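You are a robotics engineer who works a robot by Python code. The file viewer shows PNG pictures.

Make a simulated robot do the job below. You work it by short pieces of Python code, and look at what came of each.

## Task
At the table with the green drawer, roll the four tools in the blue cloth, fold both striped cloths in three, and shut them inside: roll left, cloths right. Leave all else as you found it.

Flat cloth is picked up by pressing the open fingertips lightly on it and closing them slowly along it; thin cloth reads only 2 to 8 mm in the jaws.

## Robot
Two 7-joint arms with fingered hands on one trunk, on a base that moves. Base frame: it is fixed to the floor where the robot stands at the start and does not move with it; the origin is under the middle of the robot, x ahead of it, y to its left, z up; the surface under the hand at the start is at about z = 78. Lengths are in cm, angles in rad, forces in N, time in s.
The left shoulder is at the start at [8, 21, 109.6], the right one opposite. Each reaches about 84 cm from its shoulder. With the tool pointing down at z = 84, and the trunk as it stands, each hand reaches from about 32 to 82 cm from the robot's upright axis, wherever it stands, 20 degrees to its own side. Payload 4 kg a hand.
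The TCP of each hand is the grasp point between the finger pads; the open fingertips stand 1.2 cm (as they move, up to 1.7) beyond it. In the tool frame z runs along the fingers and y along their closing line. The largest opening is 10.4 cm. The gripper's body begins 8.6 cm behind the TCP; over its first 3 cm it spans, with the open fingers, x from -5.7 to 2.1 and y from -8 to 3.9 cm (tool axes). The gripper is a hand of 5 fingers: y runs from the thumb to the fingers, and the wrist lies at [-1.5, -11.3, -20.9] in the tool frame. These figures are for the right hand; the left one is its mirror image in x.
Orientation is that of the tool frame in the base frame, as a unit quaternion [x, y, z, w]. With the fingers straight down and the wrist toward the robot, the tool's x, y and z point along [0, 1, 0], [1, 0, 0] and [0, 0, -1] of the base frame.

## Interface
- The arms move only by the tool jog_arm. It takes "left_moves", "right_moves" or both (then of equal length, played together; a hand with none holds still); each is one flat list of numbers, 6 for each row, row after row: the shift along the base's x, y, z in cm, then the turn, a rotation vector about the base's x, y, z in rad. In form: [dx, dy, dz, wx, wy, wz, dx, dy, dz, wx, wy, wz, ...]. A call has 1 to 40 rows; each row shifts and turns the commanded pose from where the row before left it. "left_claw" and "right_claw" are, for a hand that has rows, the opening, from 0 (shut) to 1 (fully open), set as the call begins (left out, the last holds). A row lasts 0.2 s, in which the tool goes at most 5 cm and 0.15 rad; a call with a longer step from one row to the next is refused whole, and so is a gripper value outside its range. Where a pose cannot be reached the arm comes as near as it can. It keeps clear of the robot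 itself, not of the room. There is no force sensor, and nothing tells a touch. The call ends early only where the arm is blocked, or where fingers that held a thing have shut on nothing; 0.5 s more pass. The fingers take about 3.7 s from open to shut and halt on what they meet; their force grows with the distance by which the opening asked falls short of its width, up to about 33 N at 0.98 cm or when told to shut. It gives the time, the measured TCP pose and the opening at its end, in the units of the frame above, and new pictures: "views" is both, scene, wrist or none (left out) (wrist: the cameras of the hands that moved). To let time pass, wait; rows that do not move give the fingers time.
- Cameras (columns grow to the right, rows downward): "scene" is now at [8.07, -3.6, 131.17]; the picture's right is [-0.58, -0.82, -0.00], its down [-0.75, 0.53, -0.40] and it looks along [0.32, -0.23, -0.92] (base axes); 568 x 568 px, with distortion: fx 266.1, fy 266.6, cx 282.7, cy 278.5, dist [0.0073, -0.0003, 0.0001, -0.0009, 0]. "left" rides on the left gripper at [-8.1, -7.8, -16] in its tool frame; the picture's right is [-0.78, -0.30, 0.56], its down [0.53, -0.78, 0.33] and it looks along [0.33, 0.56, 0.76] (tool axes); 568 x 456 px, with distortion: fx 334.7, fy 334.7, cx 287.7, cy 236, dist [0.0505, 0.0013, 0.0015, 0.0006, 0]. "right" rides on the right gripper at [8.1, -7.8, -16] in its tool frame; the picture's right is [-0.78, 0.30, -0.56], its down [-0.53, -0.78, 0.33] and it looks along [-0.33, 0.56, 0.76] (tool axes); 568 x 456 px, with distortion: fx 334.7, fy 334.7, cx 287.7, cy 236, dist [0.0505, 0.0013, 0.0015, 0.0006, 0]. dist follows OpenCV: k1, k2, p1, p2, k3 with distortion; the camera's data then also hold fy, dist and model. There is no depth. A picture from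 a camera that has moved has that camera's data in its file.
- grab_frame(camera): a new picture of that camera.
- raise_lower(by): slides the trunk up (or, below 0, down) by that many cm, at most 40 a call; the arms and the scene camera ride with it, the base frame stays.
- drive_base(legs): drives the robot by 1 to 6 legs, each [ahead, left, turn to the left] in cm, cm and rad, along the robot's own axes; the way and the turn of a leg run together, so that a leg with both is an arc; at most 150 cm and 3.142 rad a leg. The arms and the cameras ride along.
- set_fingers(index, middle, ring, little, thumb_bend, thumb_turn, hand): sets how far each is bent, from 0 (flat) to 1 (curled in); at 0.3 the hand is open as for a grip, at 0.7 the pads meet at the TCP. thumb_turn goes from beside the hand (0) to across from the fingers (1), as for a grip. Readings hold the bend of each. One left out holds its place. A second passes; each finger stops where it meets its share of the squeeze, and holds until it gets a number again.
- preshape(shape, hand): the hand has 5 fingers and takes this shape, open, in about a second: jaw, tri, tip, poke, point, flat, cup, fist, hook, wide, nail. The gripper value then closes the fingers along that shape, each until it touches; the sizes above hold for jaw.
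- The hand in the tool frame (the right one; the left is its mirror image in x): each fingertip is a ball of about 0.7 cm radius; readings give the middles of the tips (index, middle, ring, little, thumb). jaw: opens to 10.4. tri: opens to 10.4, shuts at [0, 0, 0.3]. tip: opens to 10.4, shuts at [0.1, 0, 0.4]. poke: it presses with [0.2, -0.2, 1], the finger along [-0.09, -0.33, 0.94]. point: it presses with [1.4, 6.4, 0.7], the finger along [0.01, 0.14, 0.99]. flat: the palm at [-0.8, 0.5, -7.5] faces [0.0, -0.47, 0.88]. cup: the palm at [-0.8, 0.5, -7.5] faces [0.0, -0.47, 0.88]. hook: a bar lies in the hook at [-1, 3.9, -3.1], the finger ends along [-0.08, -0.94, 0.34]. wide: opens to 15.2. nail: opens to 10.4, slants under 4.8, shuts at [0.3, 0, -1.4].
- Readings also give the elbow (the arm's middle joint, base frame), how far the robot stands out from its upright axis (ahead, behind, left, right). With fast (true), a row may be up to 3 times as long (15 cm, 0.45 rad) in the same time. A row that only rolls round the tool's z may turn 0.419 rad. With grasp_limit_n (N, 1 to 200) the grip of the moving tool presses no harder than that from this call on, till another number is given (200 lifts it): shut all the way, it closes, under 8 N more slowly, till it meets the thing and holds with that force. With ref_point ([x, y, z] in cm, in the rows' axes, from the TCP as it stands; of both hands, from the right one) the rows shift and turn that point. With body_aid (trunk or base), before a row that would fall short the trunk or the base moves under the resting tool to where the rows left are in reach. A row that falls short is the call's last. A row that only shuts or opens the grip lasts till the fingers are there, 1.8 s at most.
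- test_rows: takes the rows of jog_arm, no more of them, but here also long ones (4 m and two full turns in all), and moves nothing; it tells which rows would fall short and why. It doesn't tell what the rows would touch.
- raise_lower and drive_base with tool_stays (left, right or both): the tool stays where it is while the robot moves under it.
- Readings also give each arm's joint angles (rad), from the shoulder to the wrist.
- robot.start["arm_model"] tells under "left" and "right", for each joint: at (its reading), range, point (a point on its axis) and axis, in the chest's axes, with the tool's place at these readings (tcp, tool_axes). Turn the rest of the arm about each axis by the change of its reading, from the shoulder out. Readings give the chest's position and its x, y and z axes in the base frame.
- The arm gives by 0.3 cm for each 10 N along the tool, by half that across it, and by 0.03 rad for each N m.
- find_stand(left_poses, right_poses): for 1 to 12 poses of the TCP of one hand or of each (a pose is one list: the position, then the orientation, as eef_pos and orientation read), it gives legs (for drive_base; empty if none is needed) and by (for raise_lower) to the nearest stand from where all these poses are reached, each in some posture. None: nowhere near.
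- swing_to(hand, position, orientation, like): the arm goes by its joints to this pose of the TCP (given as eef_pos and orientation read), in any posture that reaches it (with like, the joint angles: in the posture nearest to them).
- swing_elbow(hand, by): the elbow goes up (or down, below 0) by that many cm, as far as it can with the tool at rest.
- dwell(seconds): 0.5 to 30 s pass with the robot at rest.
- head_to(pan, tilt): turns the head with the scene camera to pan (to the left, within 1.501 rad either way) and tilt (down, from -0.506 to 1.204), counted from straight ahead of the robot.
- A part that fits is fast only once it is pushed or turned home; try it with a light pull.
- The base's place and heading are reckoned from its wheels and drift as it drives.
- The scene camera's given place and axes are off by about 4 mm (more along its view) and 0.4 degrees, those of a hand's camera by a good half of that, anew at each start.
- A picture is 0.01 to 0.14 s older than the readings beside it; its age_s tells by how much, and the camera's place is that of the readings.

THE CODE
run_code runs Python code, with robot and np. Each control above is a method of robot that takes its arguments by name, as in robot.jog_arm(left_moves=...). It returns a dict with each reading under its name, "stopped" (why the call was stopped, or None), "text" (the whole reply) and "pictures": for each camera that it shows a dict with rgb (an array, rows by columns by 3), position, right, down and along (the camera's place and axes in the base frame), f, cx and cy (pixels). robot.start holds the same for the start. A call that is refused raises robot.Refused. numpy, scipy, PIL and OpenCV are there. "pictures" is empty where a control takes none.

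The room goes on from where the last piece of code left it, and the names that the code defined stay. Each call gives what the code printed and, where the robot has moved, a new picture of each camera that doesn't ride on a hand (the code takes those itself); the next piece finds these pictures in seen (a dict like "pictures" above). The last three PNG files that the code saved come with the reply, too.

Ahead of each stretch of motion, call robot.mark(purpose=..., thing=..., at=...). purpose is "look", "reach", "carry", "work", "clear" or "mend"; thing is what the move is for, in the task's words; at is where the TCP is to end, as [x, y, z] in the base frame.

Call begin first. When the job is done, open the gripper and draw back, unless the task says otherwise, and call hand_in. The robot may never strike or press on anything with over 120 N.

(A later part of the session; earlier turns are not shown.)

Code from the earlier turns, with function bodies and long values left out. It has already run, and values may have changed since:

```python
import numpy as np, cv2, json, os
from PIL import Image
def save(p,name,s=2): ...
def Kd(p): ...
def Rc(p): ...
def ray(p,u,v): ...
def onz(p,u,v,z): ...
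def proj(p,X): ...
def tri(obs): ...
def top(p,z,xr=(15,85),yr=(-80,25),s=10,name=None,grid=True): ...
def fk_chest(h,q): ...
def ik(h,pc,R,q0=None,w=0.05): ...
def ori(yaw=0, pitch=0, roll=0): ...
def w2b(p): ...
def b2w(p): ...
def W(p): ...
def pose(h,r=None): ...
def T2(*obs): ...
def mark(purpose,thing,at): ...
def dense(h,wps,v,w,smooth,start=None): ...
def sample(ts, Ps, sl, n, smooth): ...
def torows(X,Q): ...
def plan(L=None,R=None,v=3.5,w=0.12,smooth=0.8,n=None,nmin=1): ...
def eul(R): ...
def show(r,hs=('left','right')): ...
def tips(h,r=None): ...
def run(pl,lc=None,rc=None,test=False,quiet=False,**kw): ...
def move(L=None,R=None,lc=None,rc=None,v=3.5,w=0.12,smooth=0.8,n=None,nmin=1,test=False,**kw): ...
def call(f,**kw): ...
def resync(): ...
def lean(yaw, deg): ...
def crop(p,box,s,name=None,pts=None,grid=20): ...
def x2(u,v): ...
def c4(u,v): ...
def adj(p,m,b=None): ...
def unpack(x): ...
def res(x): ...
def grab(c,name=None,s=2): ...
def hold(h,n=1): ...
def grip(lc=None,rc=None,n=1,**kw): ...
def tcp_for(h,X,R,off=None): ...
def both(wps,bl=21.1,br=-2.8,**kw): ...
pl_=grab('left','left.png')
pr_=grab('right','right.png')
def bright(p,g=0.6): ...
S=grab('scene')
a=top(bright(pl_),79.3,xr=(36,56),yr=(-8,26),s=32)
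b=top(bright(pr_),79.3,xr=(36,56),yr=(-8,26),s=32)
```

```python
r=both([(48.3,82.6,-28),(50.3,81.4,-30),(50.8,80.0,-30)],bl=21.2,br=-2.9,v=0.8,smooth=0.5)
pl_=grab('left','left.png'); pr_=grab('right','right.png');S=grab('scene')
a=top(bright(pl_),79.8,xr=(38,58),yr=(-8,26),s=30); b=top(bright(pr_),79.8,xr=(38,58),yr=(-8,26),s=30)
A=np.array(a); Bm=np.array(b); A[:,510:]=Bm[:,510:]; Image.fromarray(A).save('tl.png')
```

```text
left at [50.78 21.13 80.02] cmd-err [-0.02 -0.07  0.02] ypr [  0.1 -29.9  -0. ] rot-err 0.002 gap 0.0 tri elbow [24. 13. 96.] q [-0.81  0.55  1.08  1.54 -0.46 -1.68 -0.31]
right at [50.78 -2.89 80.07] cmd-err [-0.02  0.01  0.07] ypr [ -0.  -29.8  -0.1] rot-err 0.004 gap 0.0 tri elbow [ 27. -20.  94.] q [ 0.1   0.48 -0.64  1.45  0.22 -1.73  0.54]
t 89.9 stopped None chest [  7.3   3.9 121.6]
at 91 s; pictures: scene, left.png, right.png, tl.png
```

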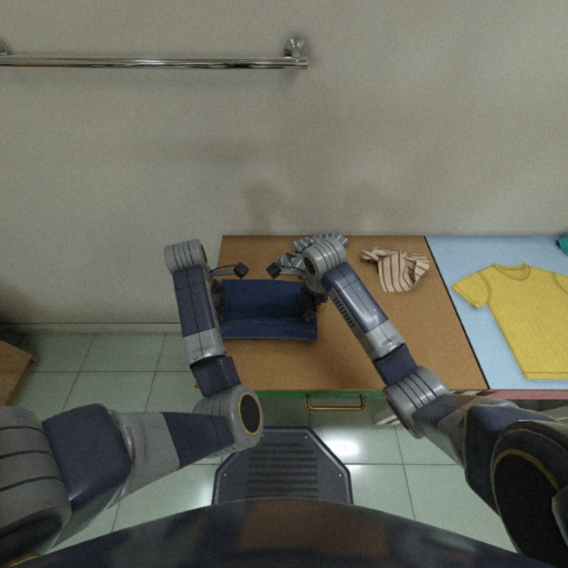

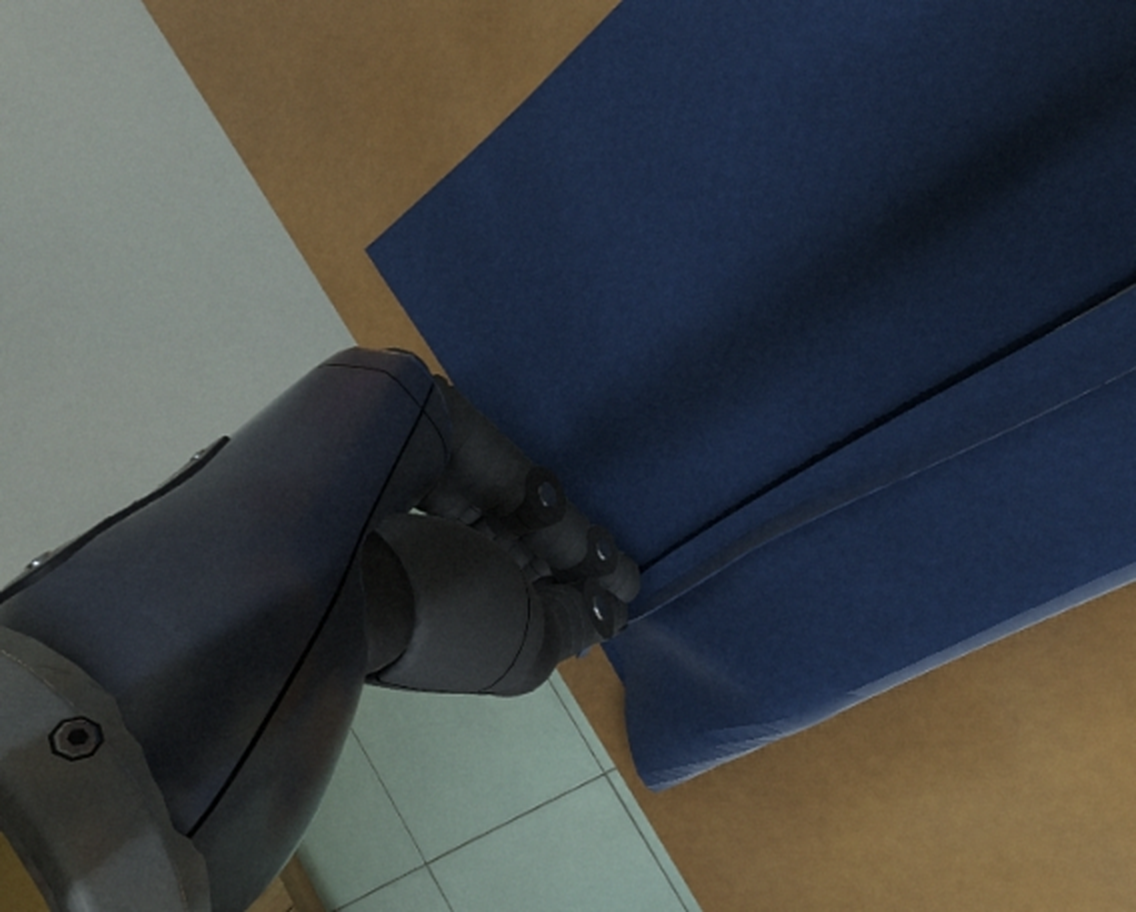

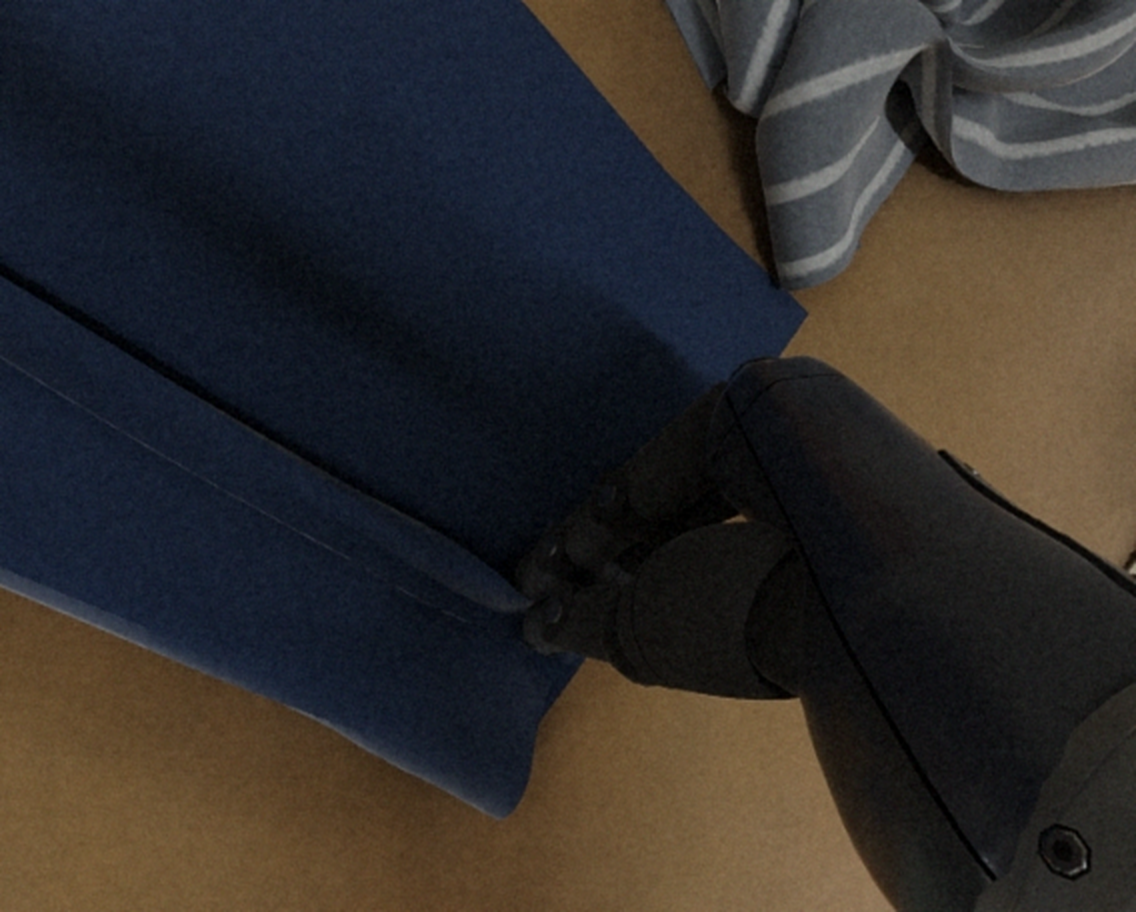

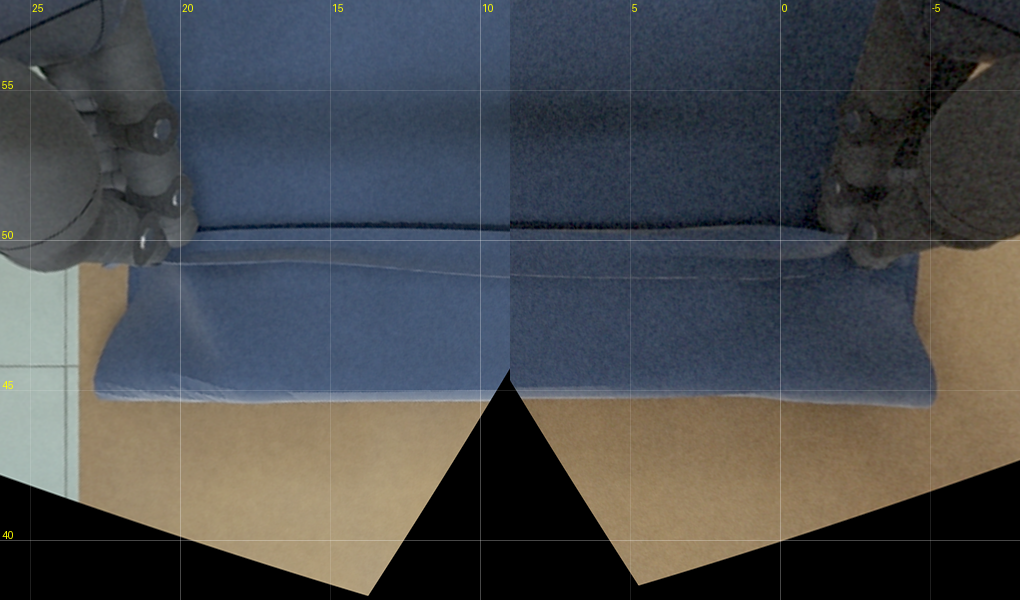

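```python
r=both([(50.4,79.6,-32),(48.7,79.6,-34)],bl=21.3,br=-3.0,v=0.6,smooth=0.5)
def look2(z=79.8,xr=(38,58),yr=(-8,26),s=30,names=True):
    global pl_,pr_,S
    pl_=grab('left'); pr_=grab('right');S=grab('scene')
    save(bright(pl_,.7),'left.png'); save(bright(pr_,.65),'right.png')
    A=np.array(top(bright(pl_),z,xr=xr,yr=yr,s=s)); Bm=np.array(top(bright(pr_),z,xr=xr,yr=yr,s=s)); k=A.shape[1]//2
    A[:,k:]=Bm[:,k:]; Image.fromarray(A).save('tl.png')
look2()
```

```text
left at [48.72 21.18 79.62] cmd-err [ 0.02 -0.12  0.02] ypr [ -0.  -33.9  -0.3] rot-err 0.005 gap 0.0 tri elbow [23. 13. 95.] q [-0.84  0.54  1.12  1.55 -0.47 -1.73 -0.32]
right at [48.64 -2.97 79.72] cmd-err [-0.06  0.03  0.12] ypr [ -0.1 -33.8   0.3] rot-err 0.006 gap 0.0 tri elbow [ 26. -20.  94.] q [ 0.11  0.45 -0.63  1.47  0.24 -1.78  0.53]
t 91.9 stopped None chest [  7.3   3.9 121.6]
at 92 s; pictures: scene, left.png, right.png, tl.png
```

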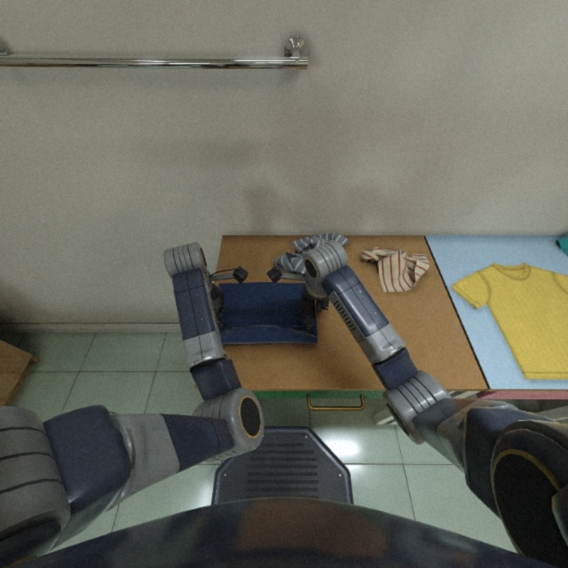

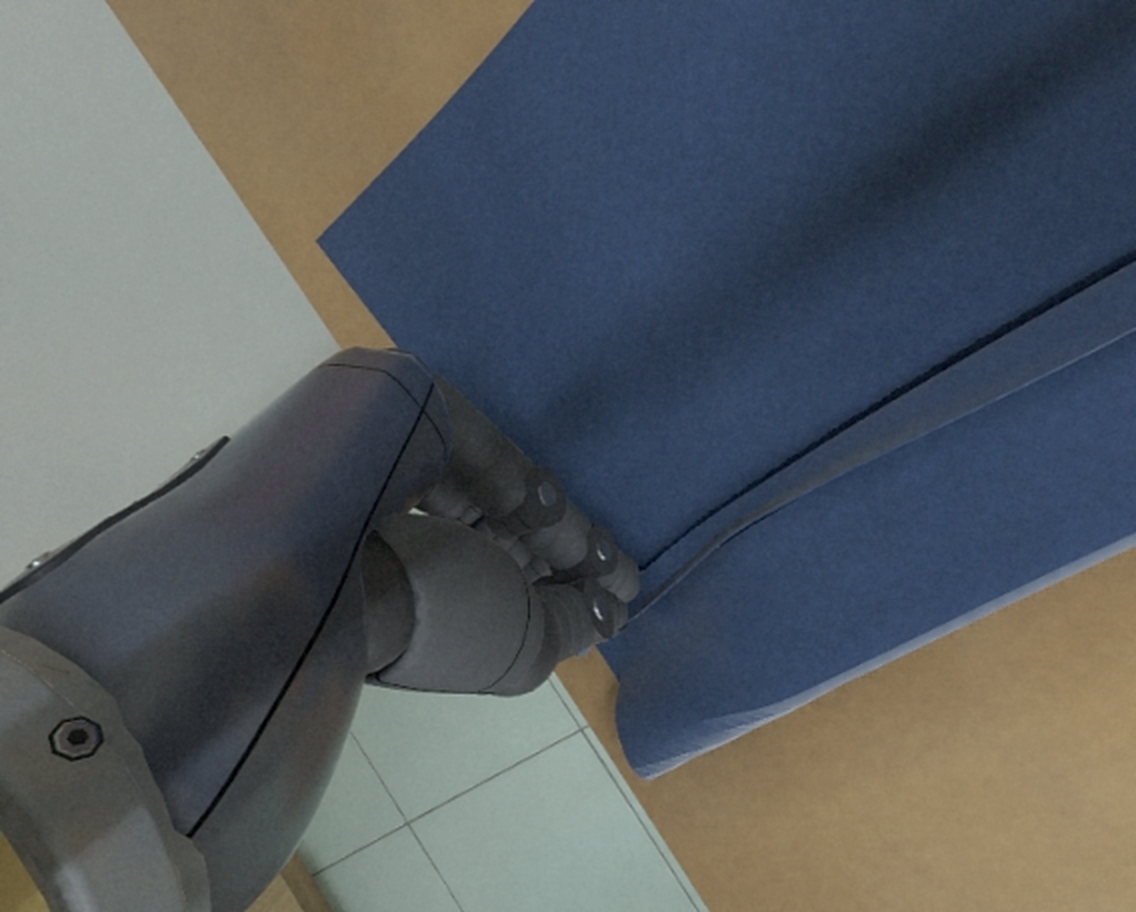

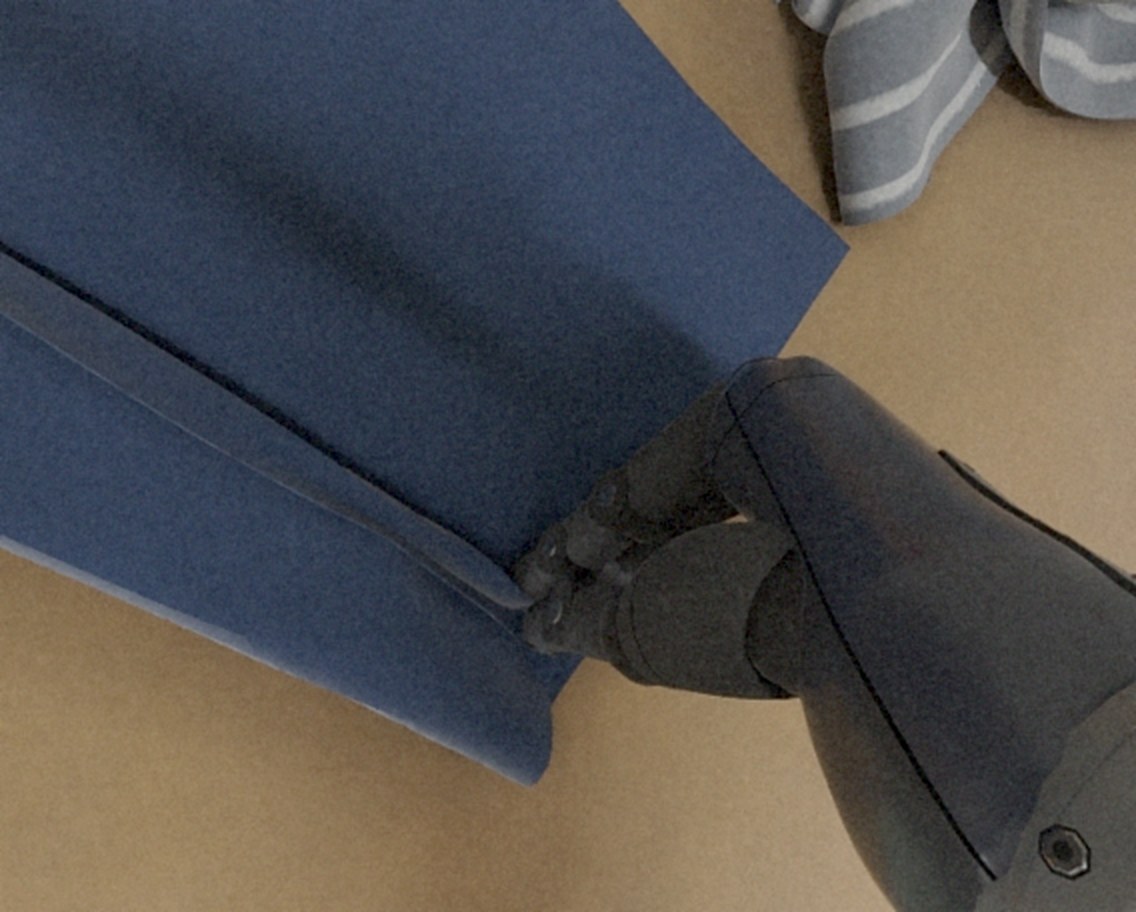

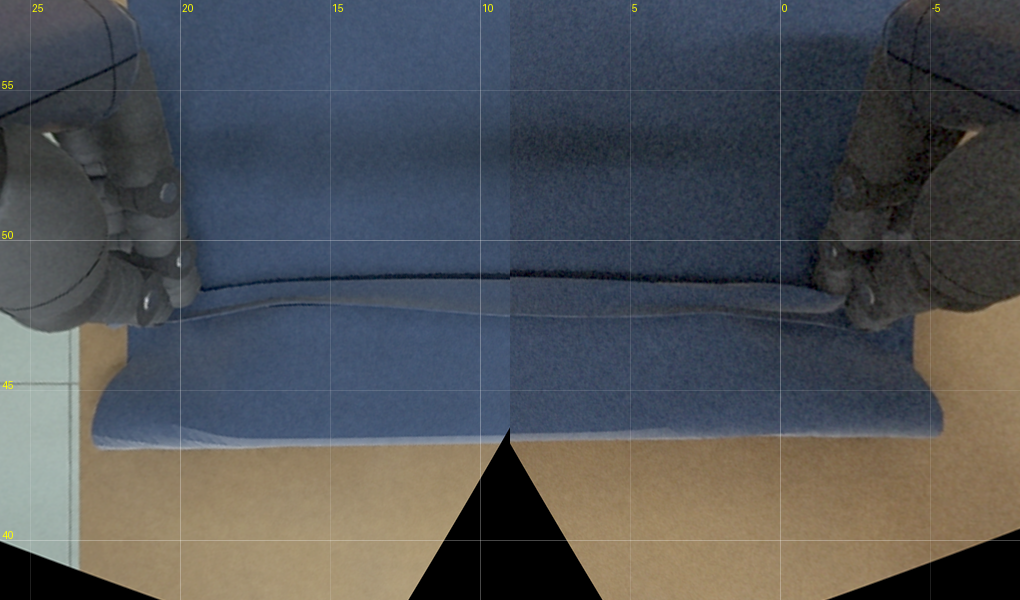

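```python
mark('clear','the near edge of the blue cloth',(53,21.5,84))
r=move(L=[((49.0,21.3,80.3),ori(0,-30))],R=[((49.0,-3.0,80.3),ori(0,-30))],lc=2.2,rc=2.2,n=5,smooth=0.5)
r=move(L=[((49.5,22,83),ori(0,-22)),((55,21,85),ori(0,-5))],R=[((49.5,-3.7,83),ori(0,-22)),((55,-3,85),ori(0,-5))],v=1.8)
look2(xr=(38,68),s=28)
```

```text
left at [49.01 21.27 80.33] cmd-err [ 0.01 -0.03  0.03] ypr [  0.1 -30.1   0.1] rot-err 0.003 gap 2.24 tri elbow [23. 13. 95.] q [-0.88  0.51  1.13  1.62 -0.44 -1.71 -0.31]
right at [48.96 -3.07 80.38] cmd-err [-0.04 -0.07  0.08] ypr [ -0.2 -30.    0.2] rot-err 0.005 gap 2.31 tri elbow [ 26. -20.  94.] q [ 0.12  0.43 -0.64  1.53  0.2  -1.76  0.54]
t 93.4 stopped None chest [  7.3   3.9 121.6]
left at [54.94 21.   85.09] cmd-err [-0.06 -0.    0.09] ypr [ 0.  -5.   0.1] rot-err 0.002 gap 2.24 tri elbow [19. 14. 94.] q [-1.02  0.42  1.17  1.82 -0.27 -1.42 -0.26]
right at [54.97 -3.08 85.04] cmd-err [-0.03 -0.08  0.04] ypr [-0.1 -5.1 -0.2] rot-err 0.005 gap 2.31 tri elbow [ 24. -20.  93.] q [ 0.16  0.36 -0.7   1.72 -0.06 -1.52  0.54]
t 95.8 stopped None chest [  7.2   3.9 121.6]
at 96 s; pictures: scene, left.png, right.png, tl.png
```

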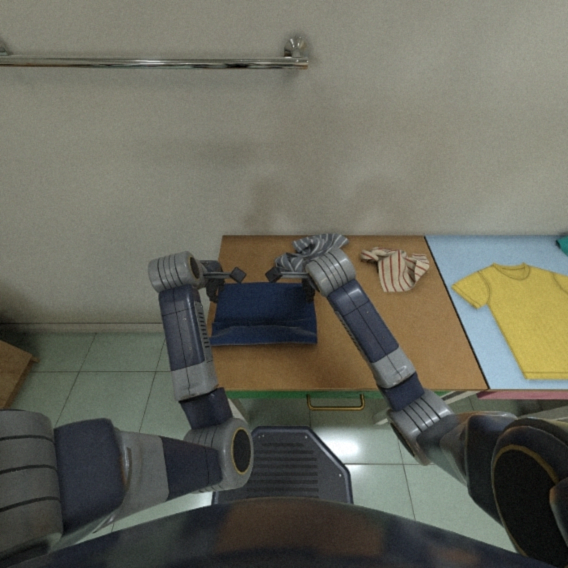

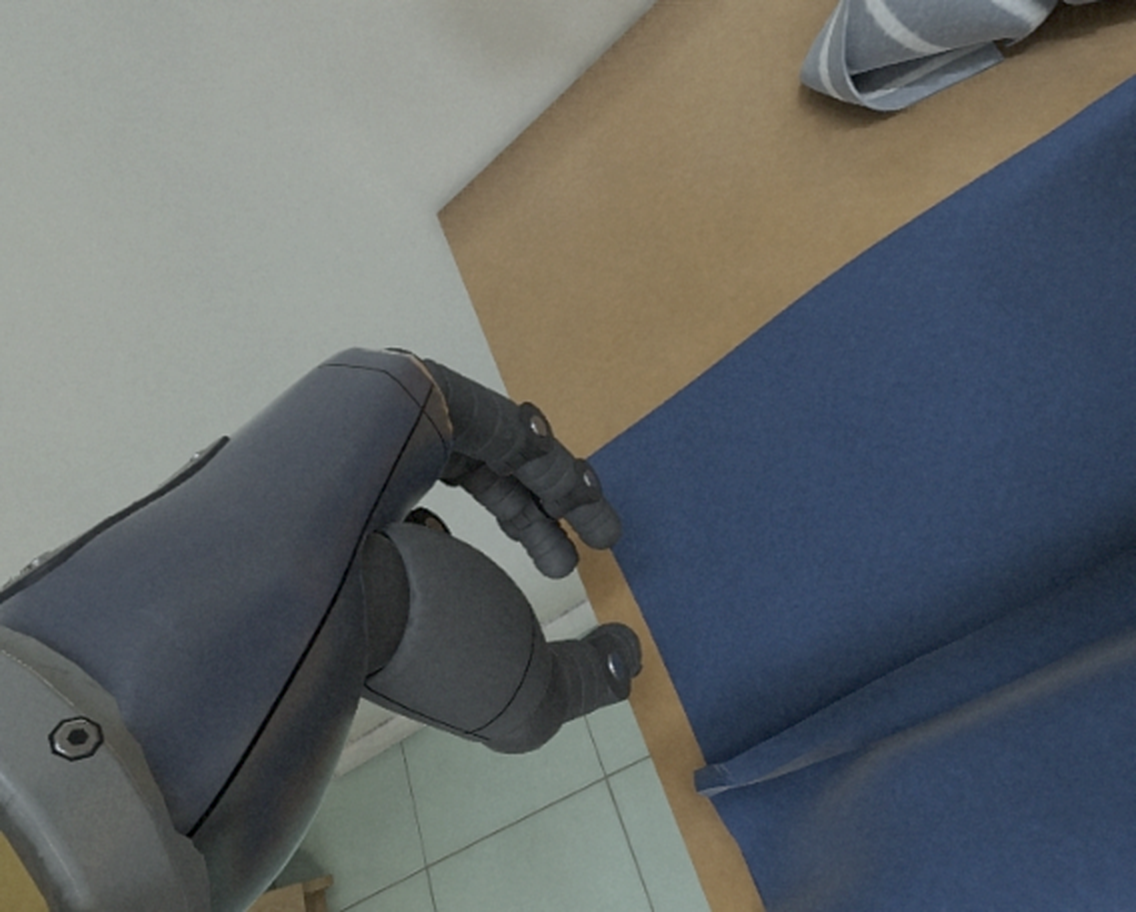

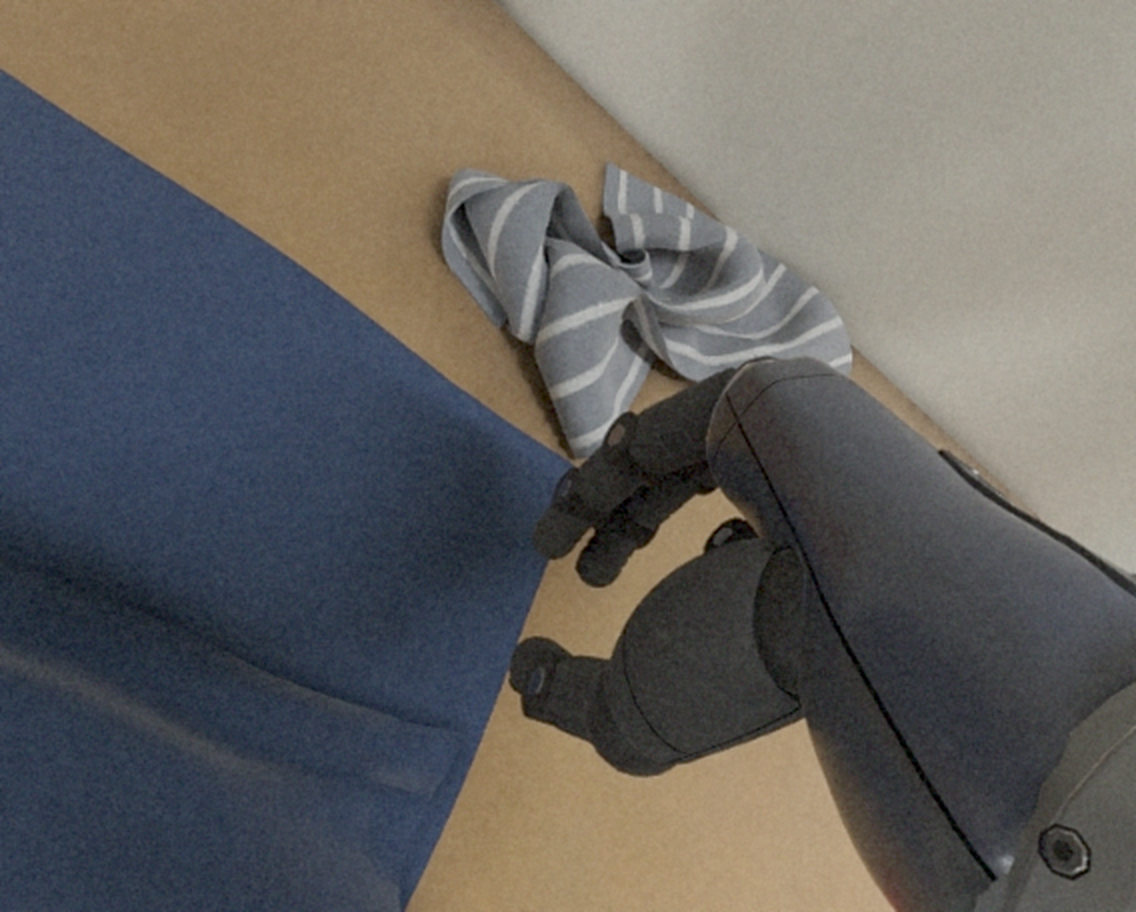

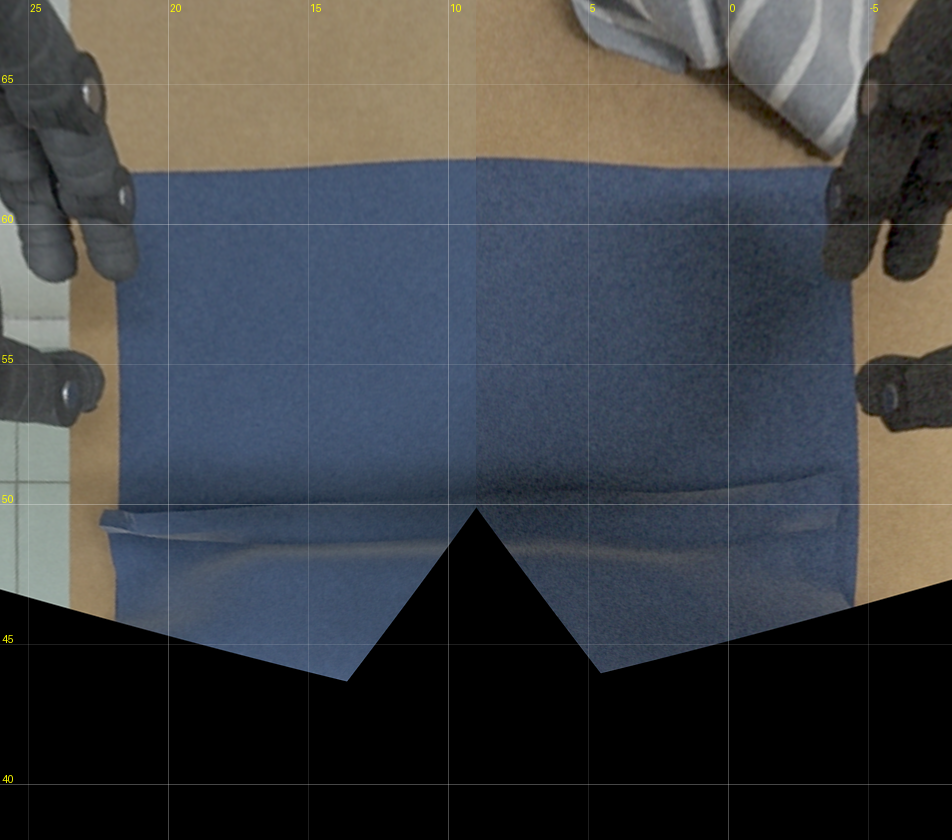

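```python
print([onz(pl_,*x2(u,v),78.15).round(2) for u,v in [(592,456),(650,416),(900,225)]],[onz(pr_,*x2(u,v),78.15).round(2) for u,v in [(572,464),(500,417),(300,273)]])
def both2(wps,bl,br,tilt=0,**kw):
    return move(L=[((a,bl,z),ori(0,p,-tilt)) for a,z,p in wps],R=[((a,br,z),ori(0,p,tilt)) for a,z,p in wps],**kw)
both2([(60,83,0),(61,80.5,0)],20.6,-1.3,3,test=True)
```

```text
[array([62.82, 21.64, 78.15]), array([62.81, 18.53, 78.15]), array([63.43,  7.11, 78.15])] [array([63.09, -4.33, 78.15]), array([62.97, -0.52, 78.15]), array([63.15,  8.63, 78.15])]
4 rows: every row is in reach
left fingertips at the last pose, as now bent (base frame): [[65.7, -2.8, 80.2], [66.3, -1.1, 80.1], [64.6, 1.6, 86.0], [64.9, 2.7, 86.6], [62.5, -0.7, 80.3]]
right fingertips at the last pose, as now bent (base frame): [[58.9, -21.7, 80.3], [58.3, -23.4, 80.2], [55.3, -24.3, 86.1], [54.7, -25.3, 86.6], [55.0, -21.3, 80.3]]
at 96 s; pictures: scene
```

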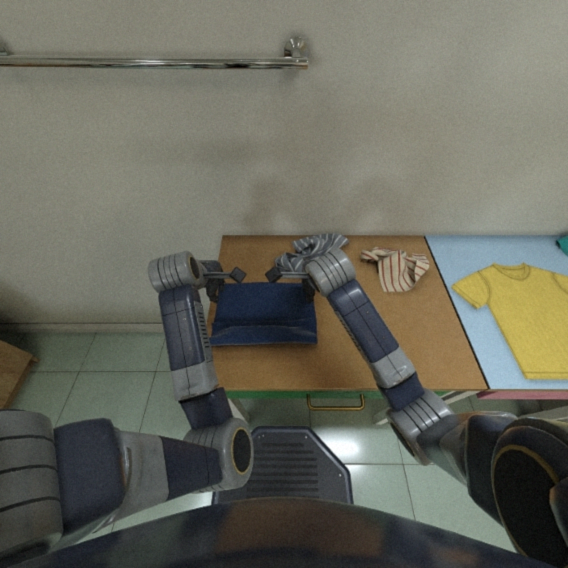

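```python
mark('reach','the far corners of the blue cloth',(60.9,19.9,79))
r=move(L=[((60,19.9,82.5),ori(0,0,-3)),((60.85,19.9,80.2),None,1.5),((60.85,19.9,78.95),None,0.6)],R=[((60,-2,82.5),ori(0,0,3)),((61.0,-2,80.2),None,1.5),((61.0,-2,78.9),None,0.6)],smooth=0.5)
print(tips('left')[[0,1,4]],tips('right')[[0,1,4]])
r=move(L=[((59.9,19.9,78.95),None)],R=[((60.05,-2,78.9),None)],lc=0,rc=0,n=6,smooth=0.5)
print(tips('left')[[0,1,4]],tips('right')[[0,1,4]])
mark('work','roll the tools in the blue cloth: wind the far part round the bundle',(39,19.9,81))
r=both2([(59.6,80.8,0),(58,83.5,0)],19.9,-2.0,3,v=1.2,smooth=0.5)
look2(xr=(38,68),s=28)
```

```text
left at [60.78 19.89 79.22] cmd-err [-0.07 -0.01  0.27] ypr [-0.1 -0.  -3.1] rot-err 0.002 gap 2.24 tri elbow [21. 14. 94.] q [-0.92  0.45  1.18  1.53 -0.18 -1.1  -0.3 ]
right at [61.02 -2.04 79.22] cmd-err [ 0.02 -0.04  0.32] ypr [0.2 0.1 2.9] rot-err 0.004 gap 2.33 tri elbow [ 24. -20.  93.] q [ 0.14  0.39 -0.67  1.44 -0.06 -1.16  0.58]
t 97.4 stopped None chest [  7.2   3.9 121.6]
[[62.56 18.97 78.8 ]
 [62.54 20.74 78.9 ]
 [58.9  19.88 78.89]] [[62.85 -1.05 78.86]
 [62.81 -2.96 78.91]
 [59.04 -2.05 78.96]]
left at [59.96 19.84 79.26] cmd-err [ 0.06 -0.06  0.31] ypr [-0.1  0.1 -3.2] rot-err 0.004 gap 0.0 tri elbow [20. 14. 94.] q [-0.96  0.42  1.19  1.57 -0.17 -1.1  -0.28]
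right at [60.17 -2.05 79.28] cmd-err [ 0.12 -0.05  0.38] ypr [0.2 0.1 3. ] rot-err 0.004 gap 0.0 tri elbow [ 24. -20.  93.] q [ 0.15  0.36 -0.67  1.47 -0.08 -1.16  0.58]
t 100.5 stopped None chest [  7.2   3.9 121.6]
[[60.11 18.98 78.95]
 [60.05 20.53 78.8 ]
 [59.59 19.71 78.94]] [[60.29 -1.12 78.92]
 [60.34 -2.69 78.9 ]
 [59.35 -1.97 78.9 ]]
left at [57.92 19.87 83.56] cmd-err [-0.08 -0.03  0.06] ypr [-0.1 -0.2 -3.1] rot-err 0.004 gap 0.0 tri elbow [20. 14. 94.] q [-1.    0.41  1.18  1.74 -0.18 -1.26 -0.25]
right at [57.92 -2.08 83.57] cmd-err [-0.08 -0.08  0.07] ypr [ 0.  -0.1  2.9] rot-err 0.003 gap 0.0 tri elbow [ 23. -20.  93.] q [ 0.18  0.35 -0.7   1.64 -0.07 -1.33  0.57]
t 102.3 stopped None chest [  7.3   3.9 121.6]
at 103 s; pictures: scene, left.png, right.png, tl.png
```

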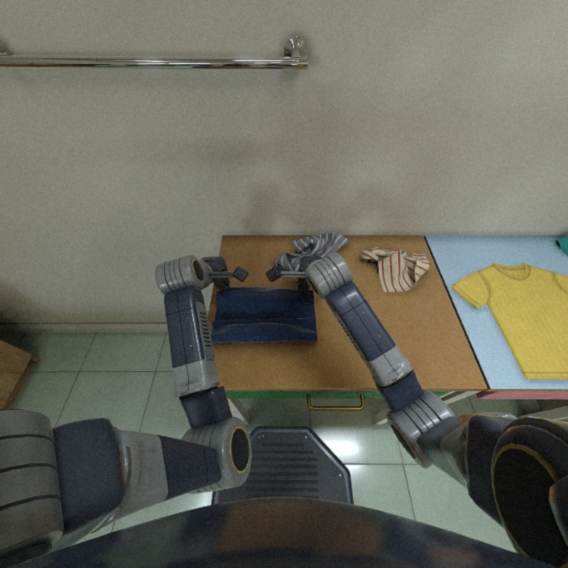

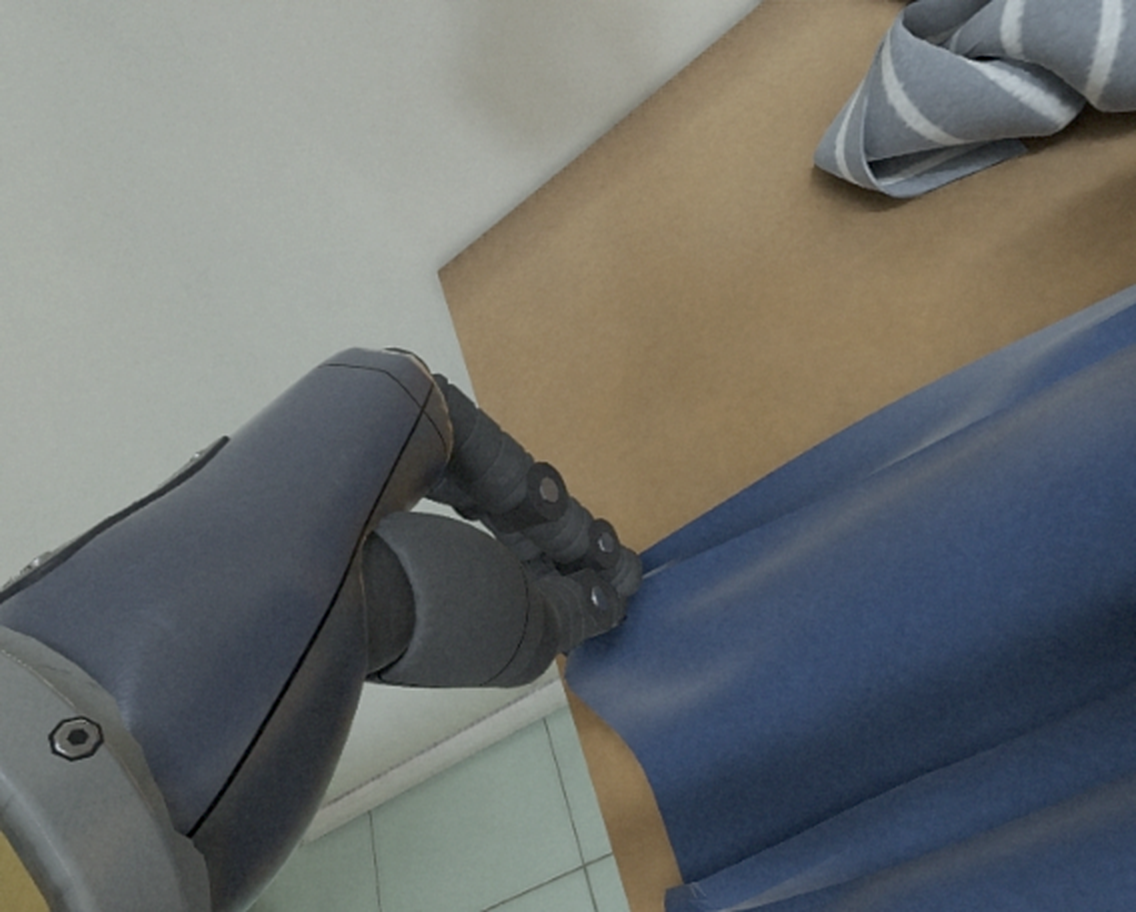

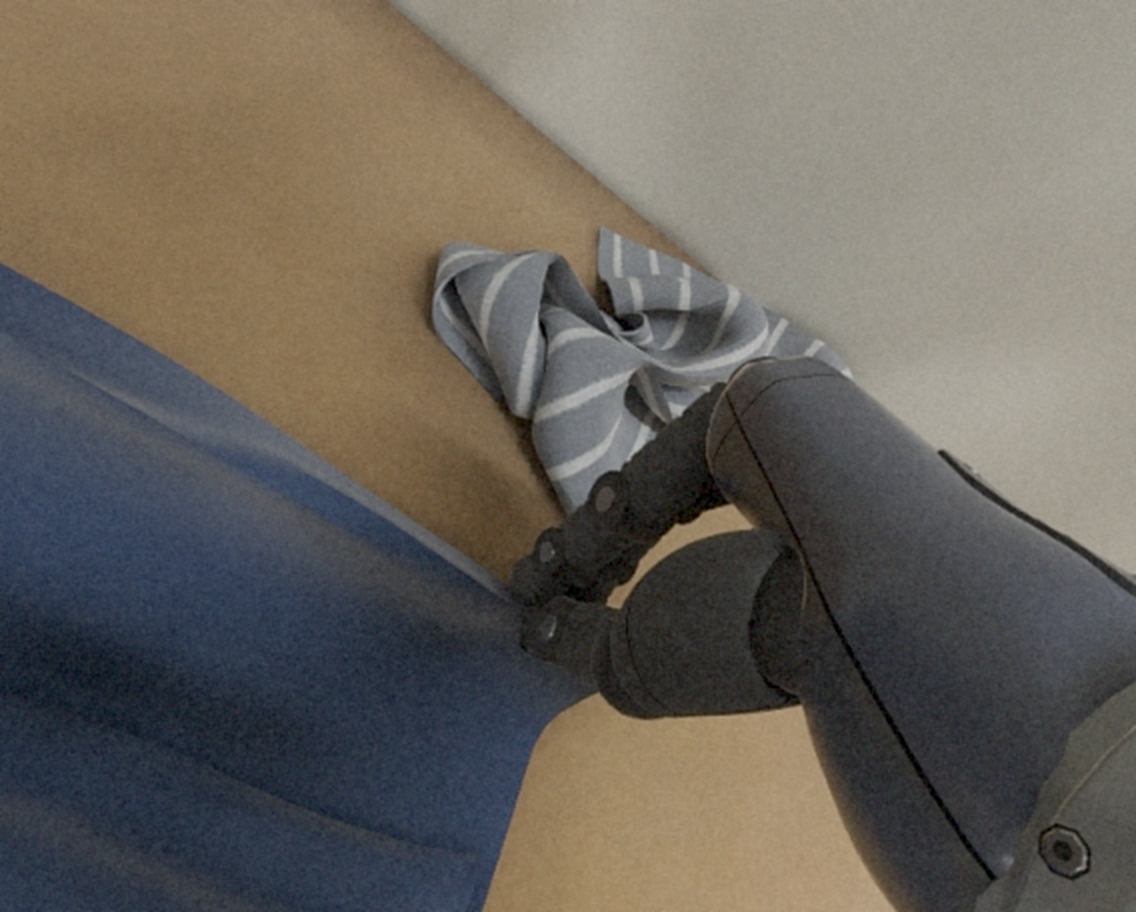

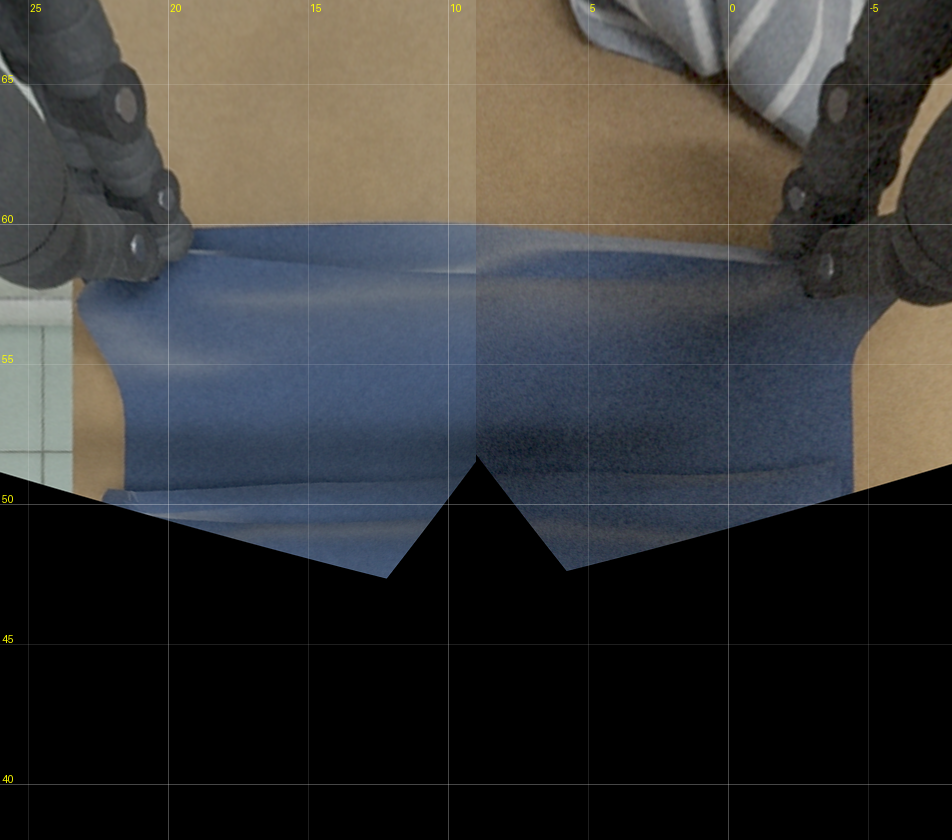

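```python
r=both2([(55,86.5,0),(50.5,88,2),(46,87.6,5),(42.5,85.3,8)],19.9,-2.0,3,v=1.4,smooth=0.6)
look2(xr=(34,60),s=28)
```

```text
left at [42.44 19.95 85.38] cmd-err [-0.06  0.05  0.08] ypr [-0.2  7.7 -3. ] rot-err 0.007 gap 0.0 tri elbow [ 6. 42. 99.] q [-1.17 -0.65  0.61  2.27 -0.15 -1.09  0.83]
right at [42.43 -2.1  85.4 ] cmd-err [-0.07 -0.1   0.1 ] ypr [0.3 7.9 3.1] rot-err 0.005 gap 0.0 tri elbow [  3. -17.  94.] q [ 0.13 -0.36 -0.7   2.15 -0.55 -1.13  0.5 ]
t 110.3 stopped None chest [  7.1   4.  121.6]
at 111 s; pictures: scene, left.png, right.png, tl.png
```

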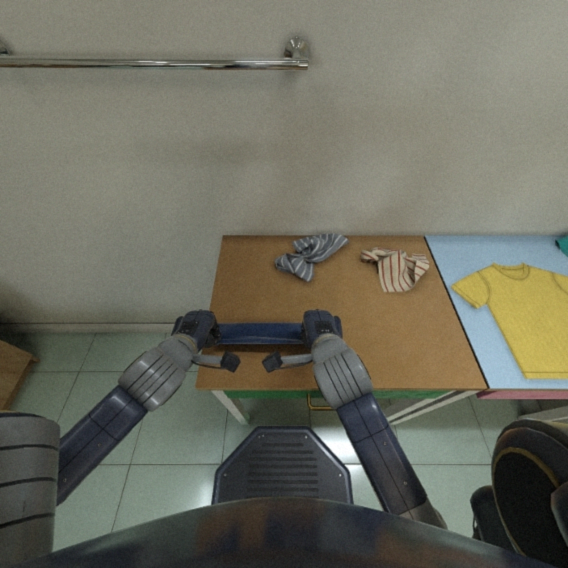

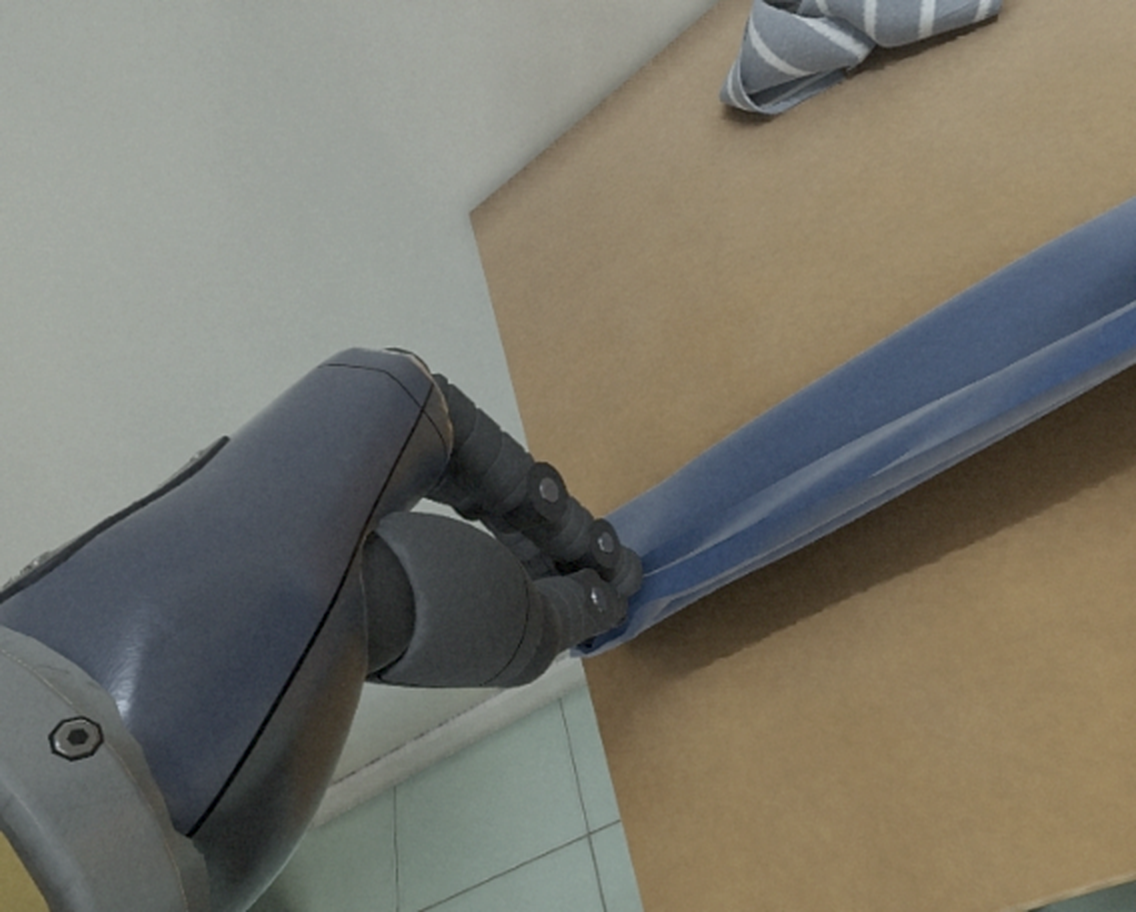

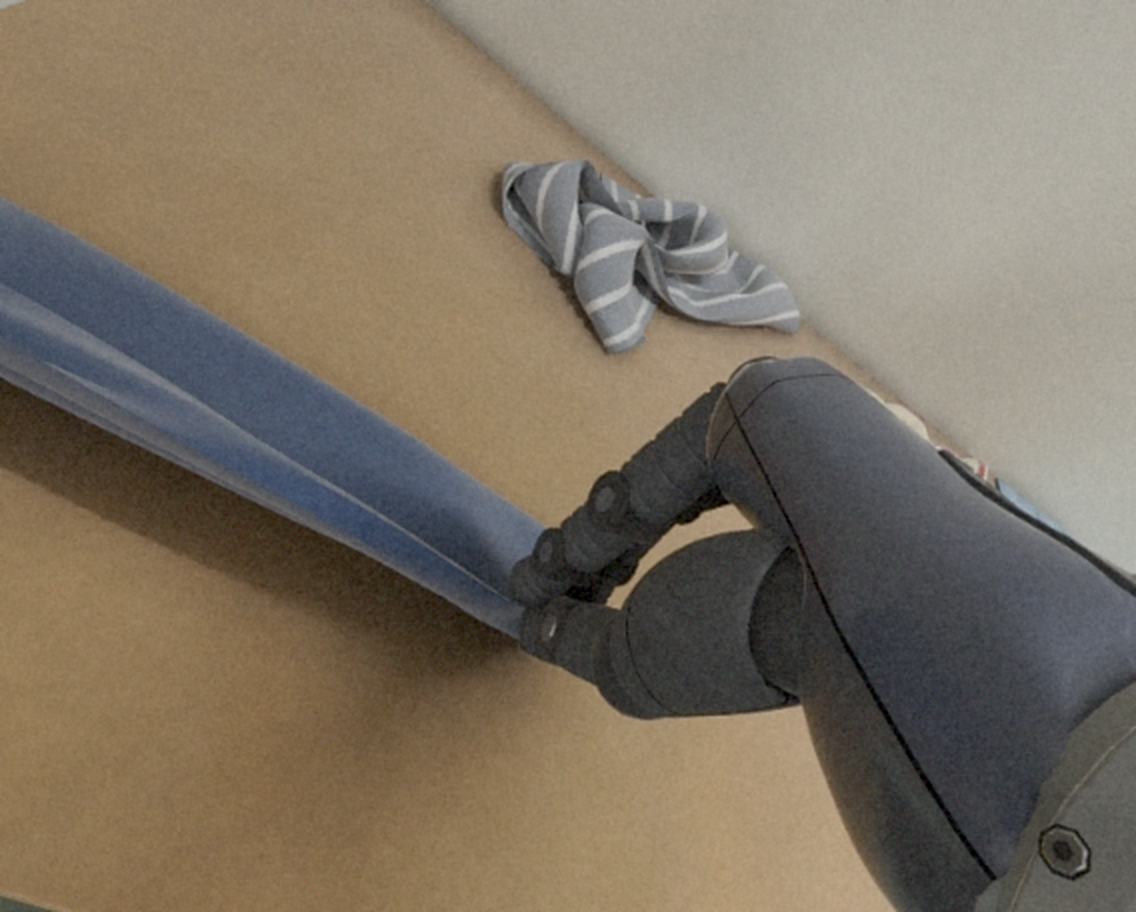

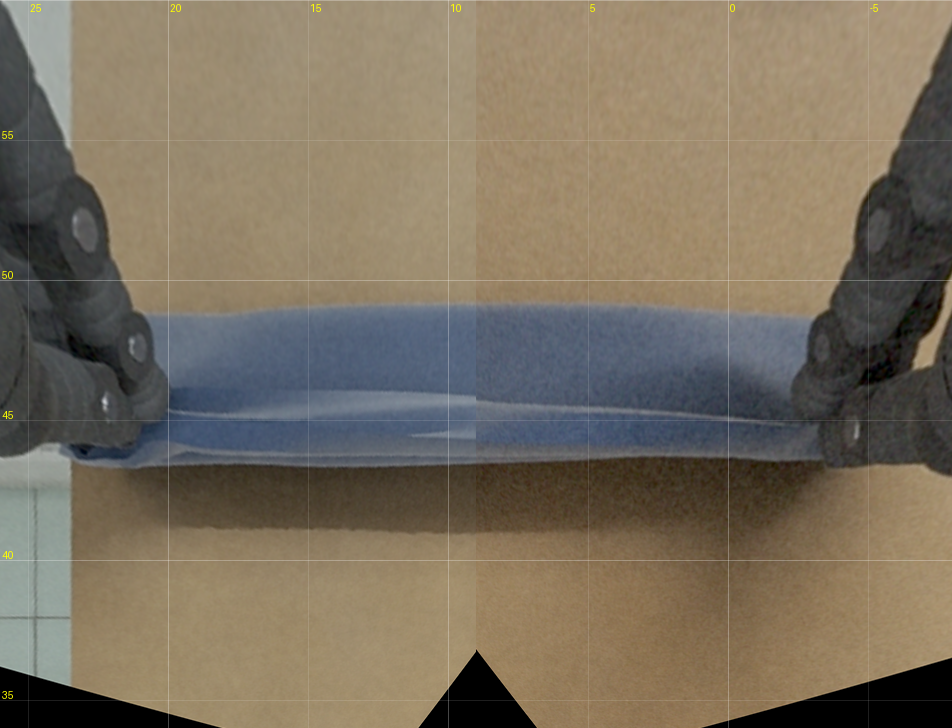

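```python
r=both2([(41,83,13),(40.5,80.2,20)],19.9,-2.0,3,v=1.0,smooth=0.6)
look2(xr=(32,56),s=28)
```

```text
left at [40.49 19.93 80.29] cmd-err [-0.01  0.03  0.09] ypr [ 0.2 20.  -3.1] rot-err 0.004 gap 0.0 tri elbow [  1.  42. 102.] q [-0.9  -0.78  0.18  2.08 -0.84 -0.72  1.34]
right at [40.44 -2.06 80.34] cmd-err [-0.06 -0.06  0.14] ypr [ 0.1 19.9  3.2] rot-err 0.005 gap 0.0 tri elbow [ -5. -16.  99.] q [ 0.12 -0.67 -0.58  1.98 -0.99 -0.53  0.84]
t 117.5 stopped None chest [  7.    4.  121.6]
at 118 s; pictures: scene, left.png, right.png, tl.png
```

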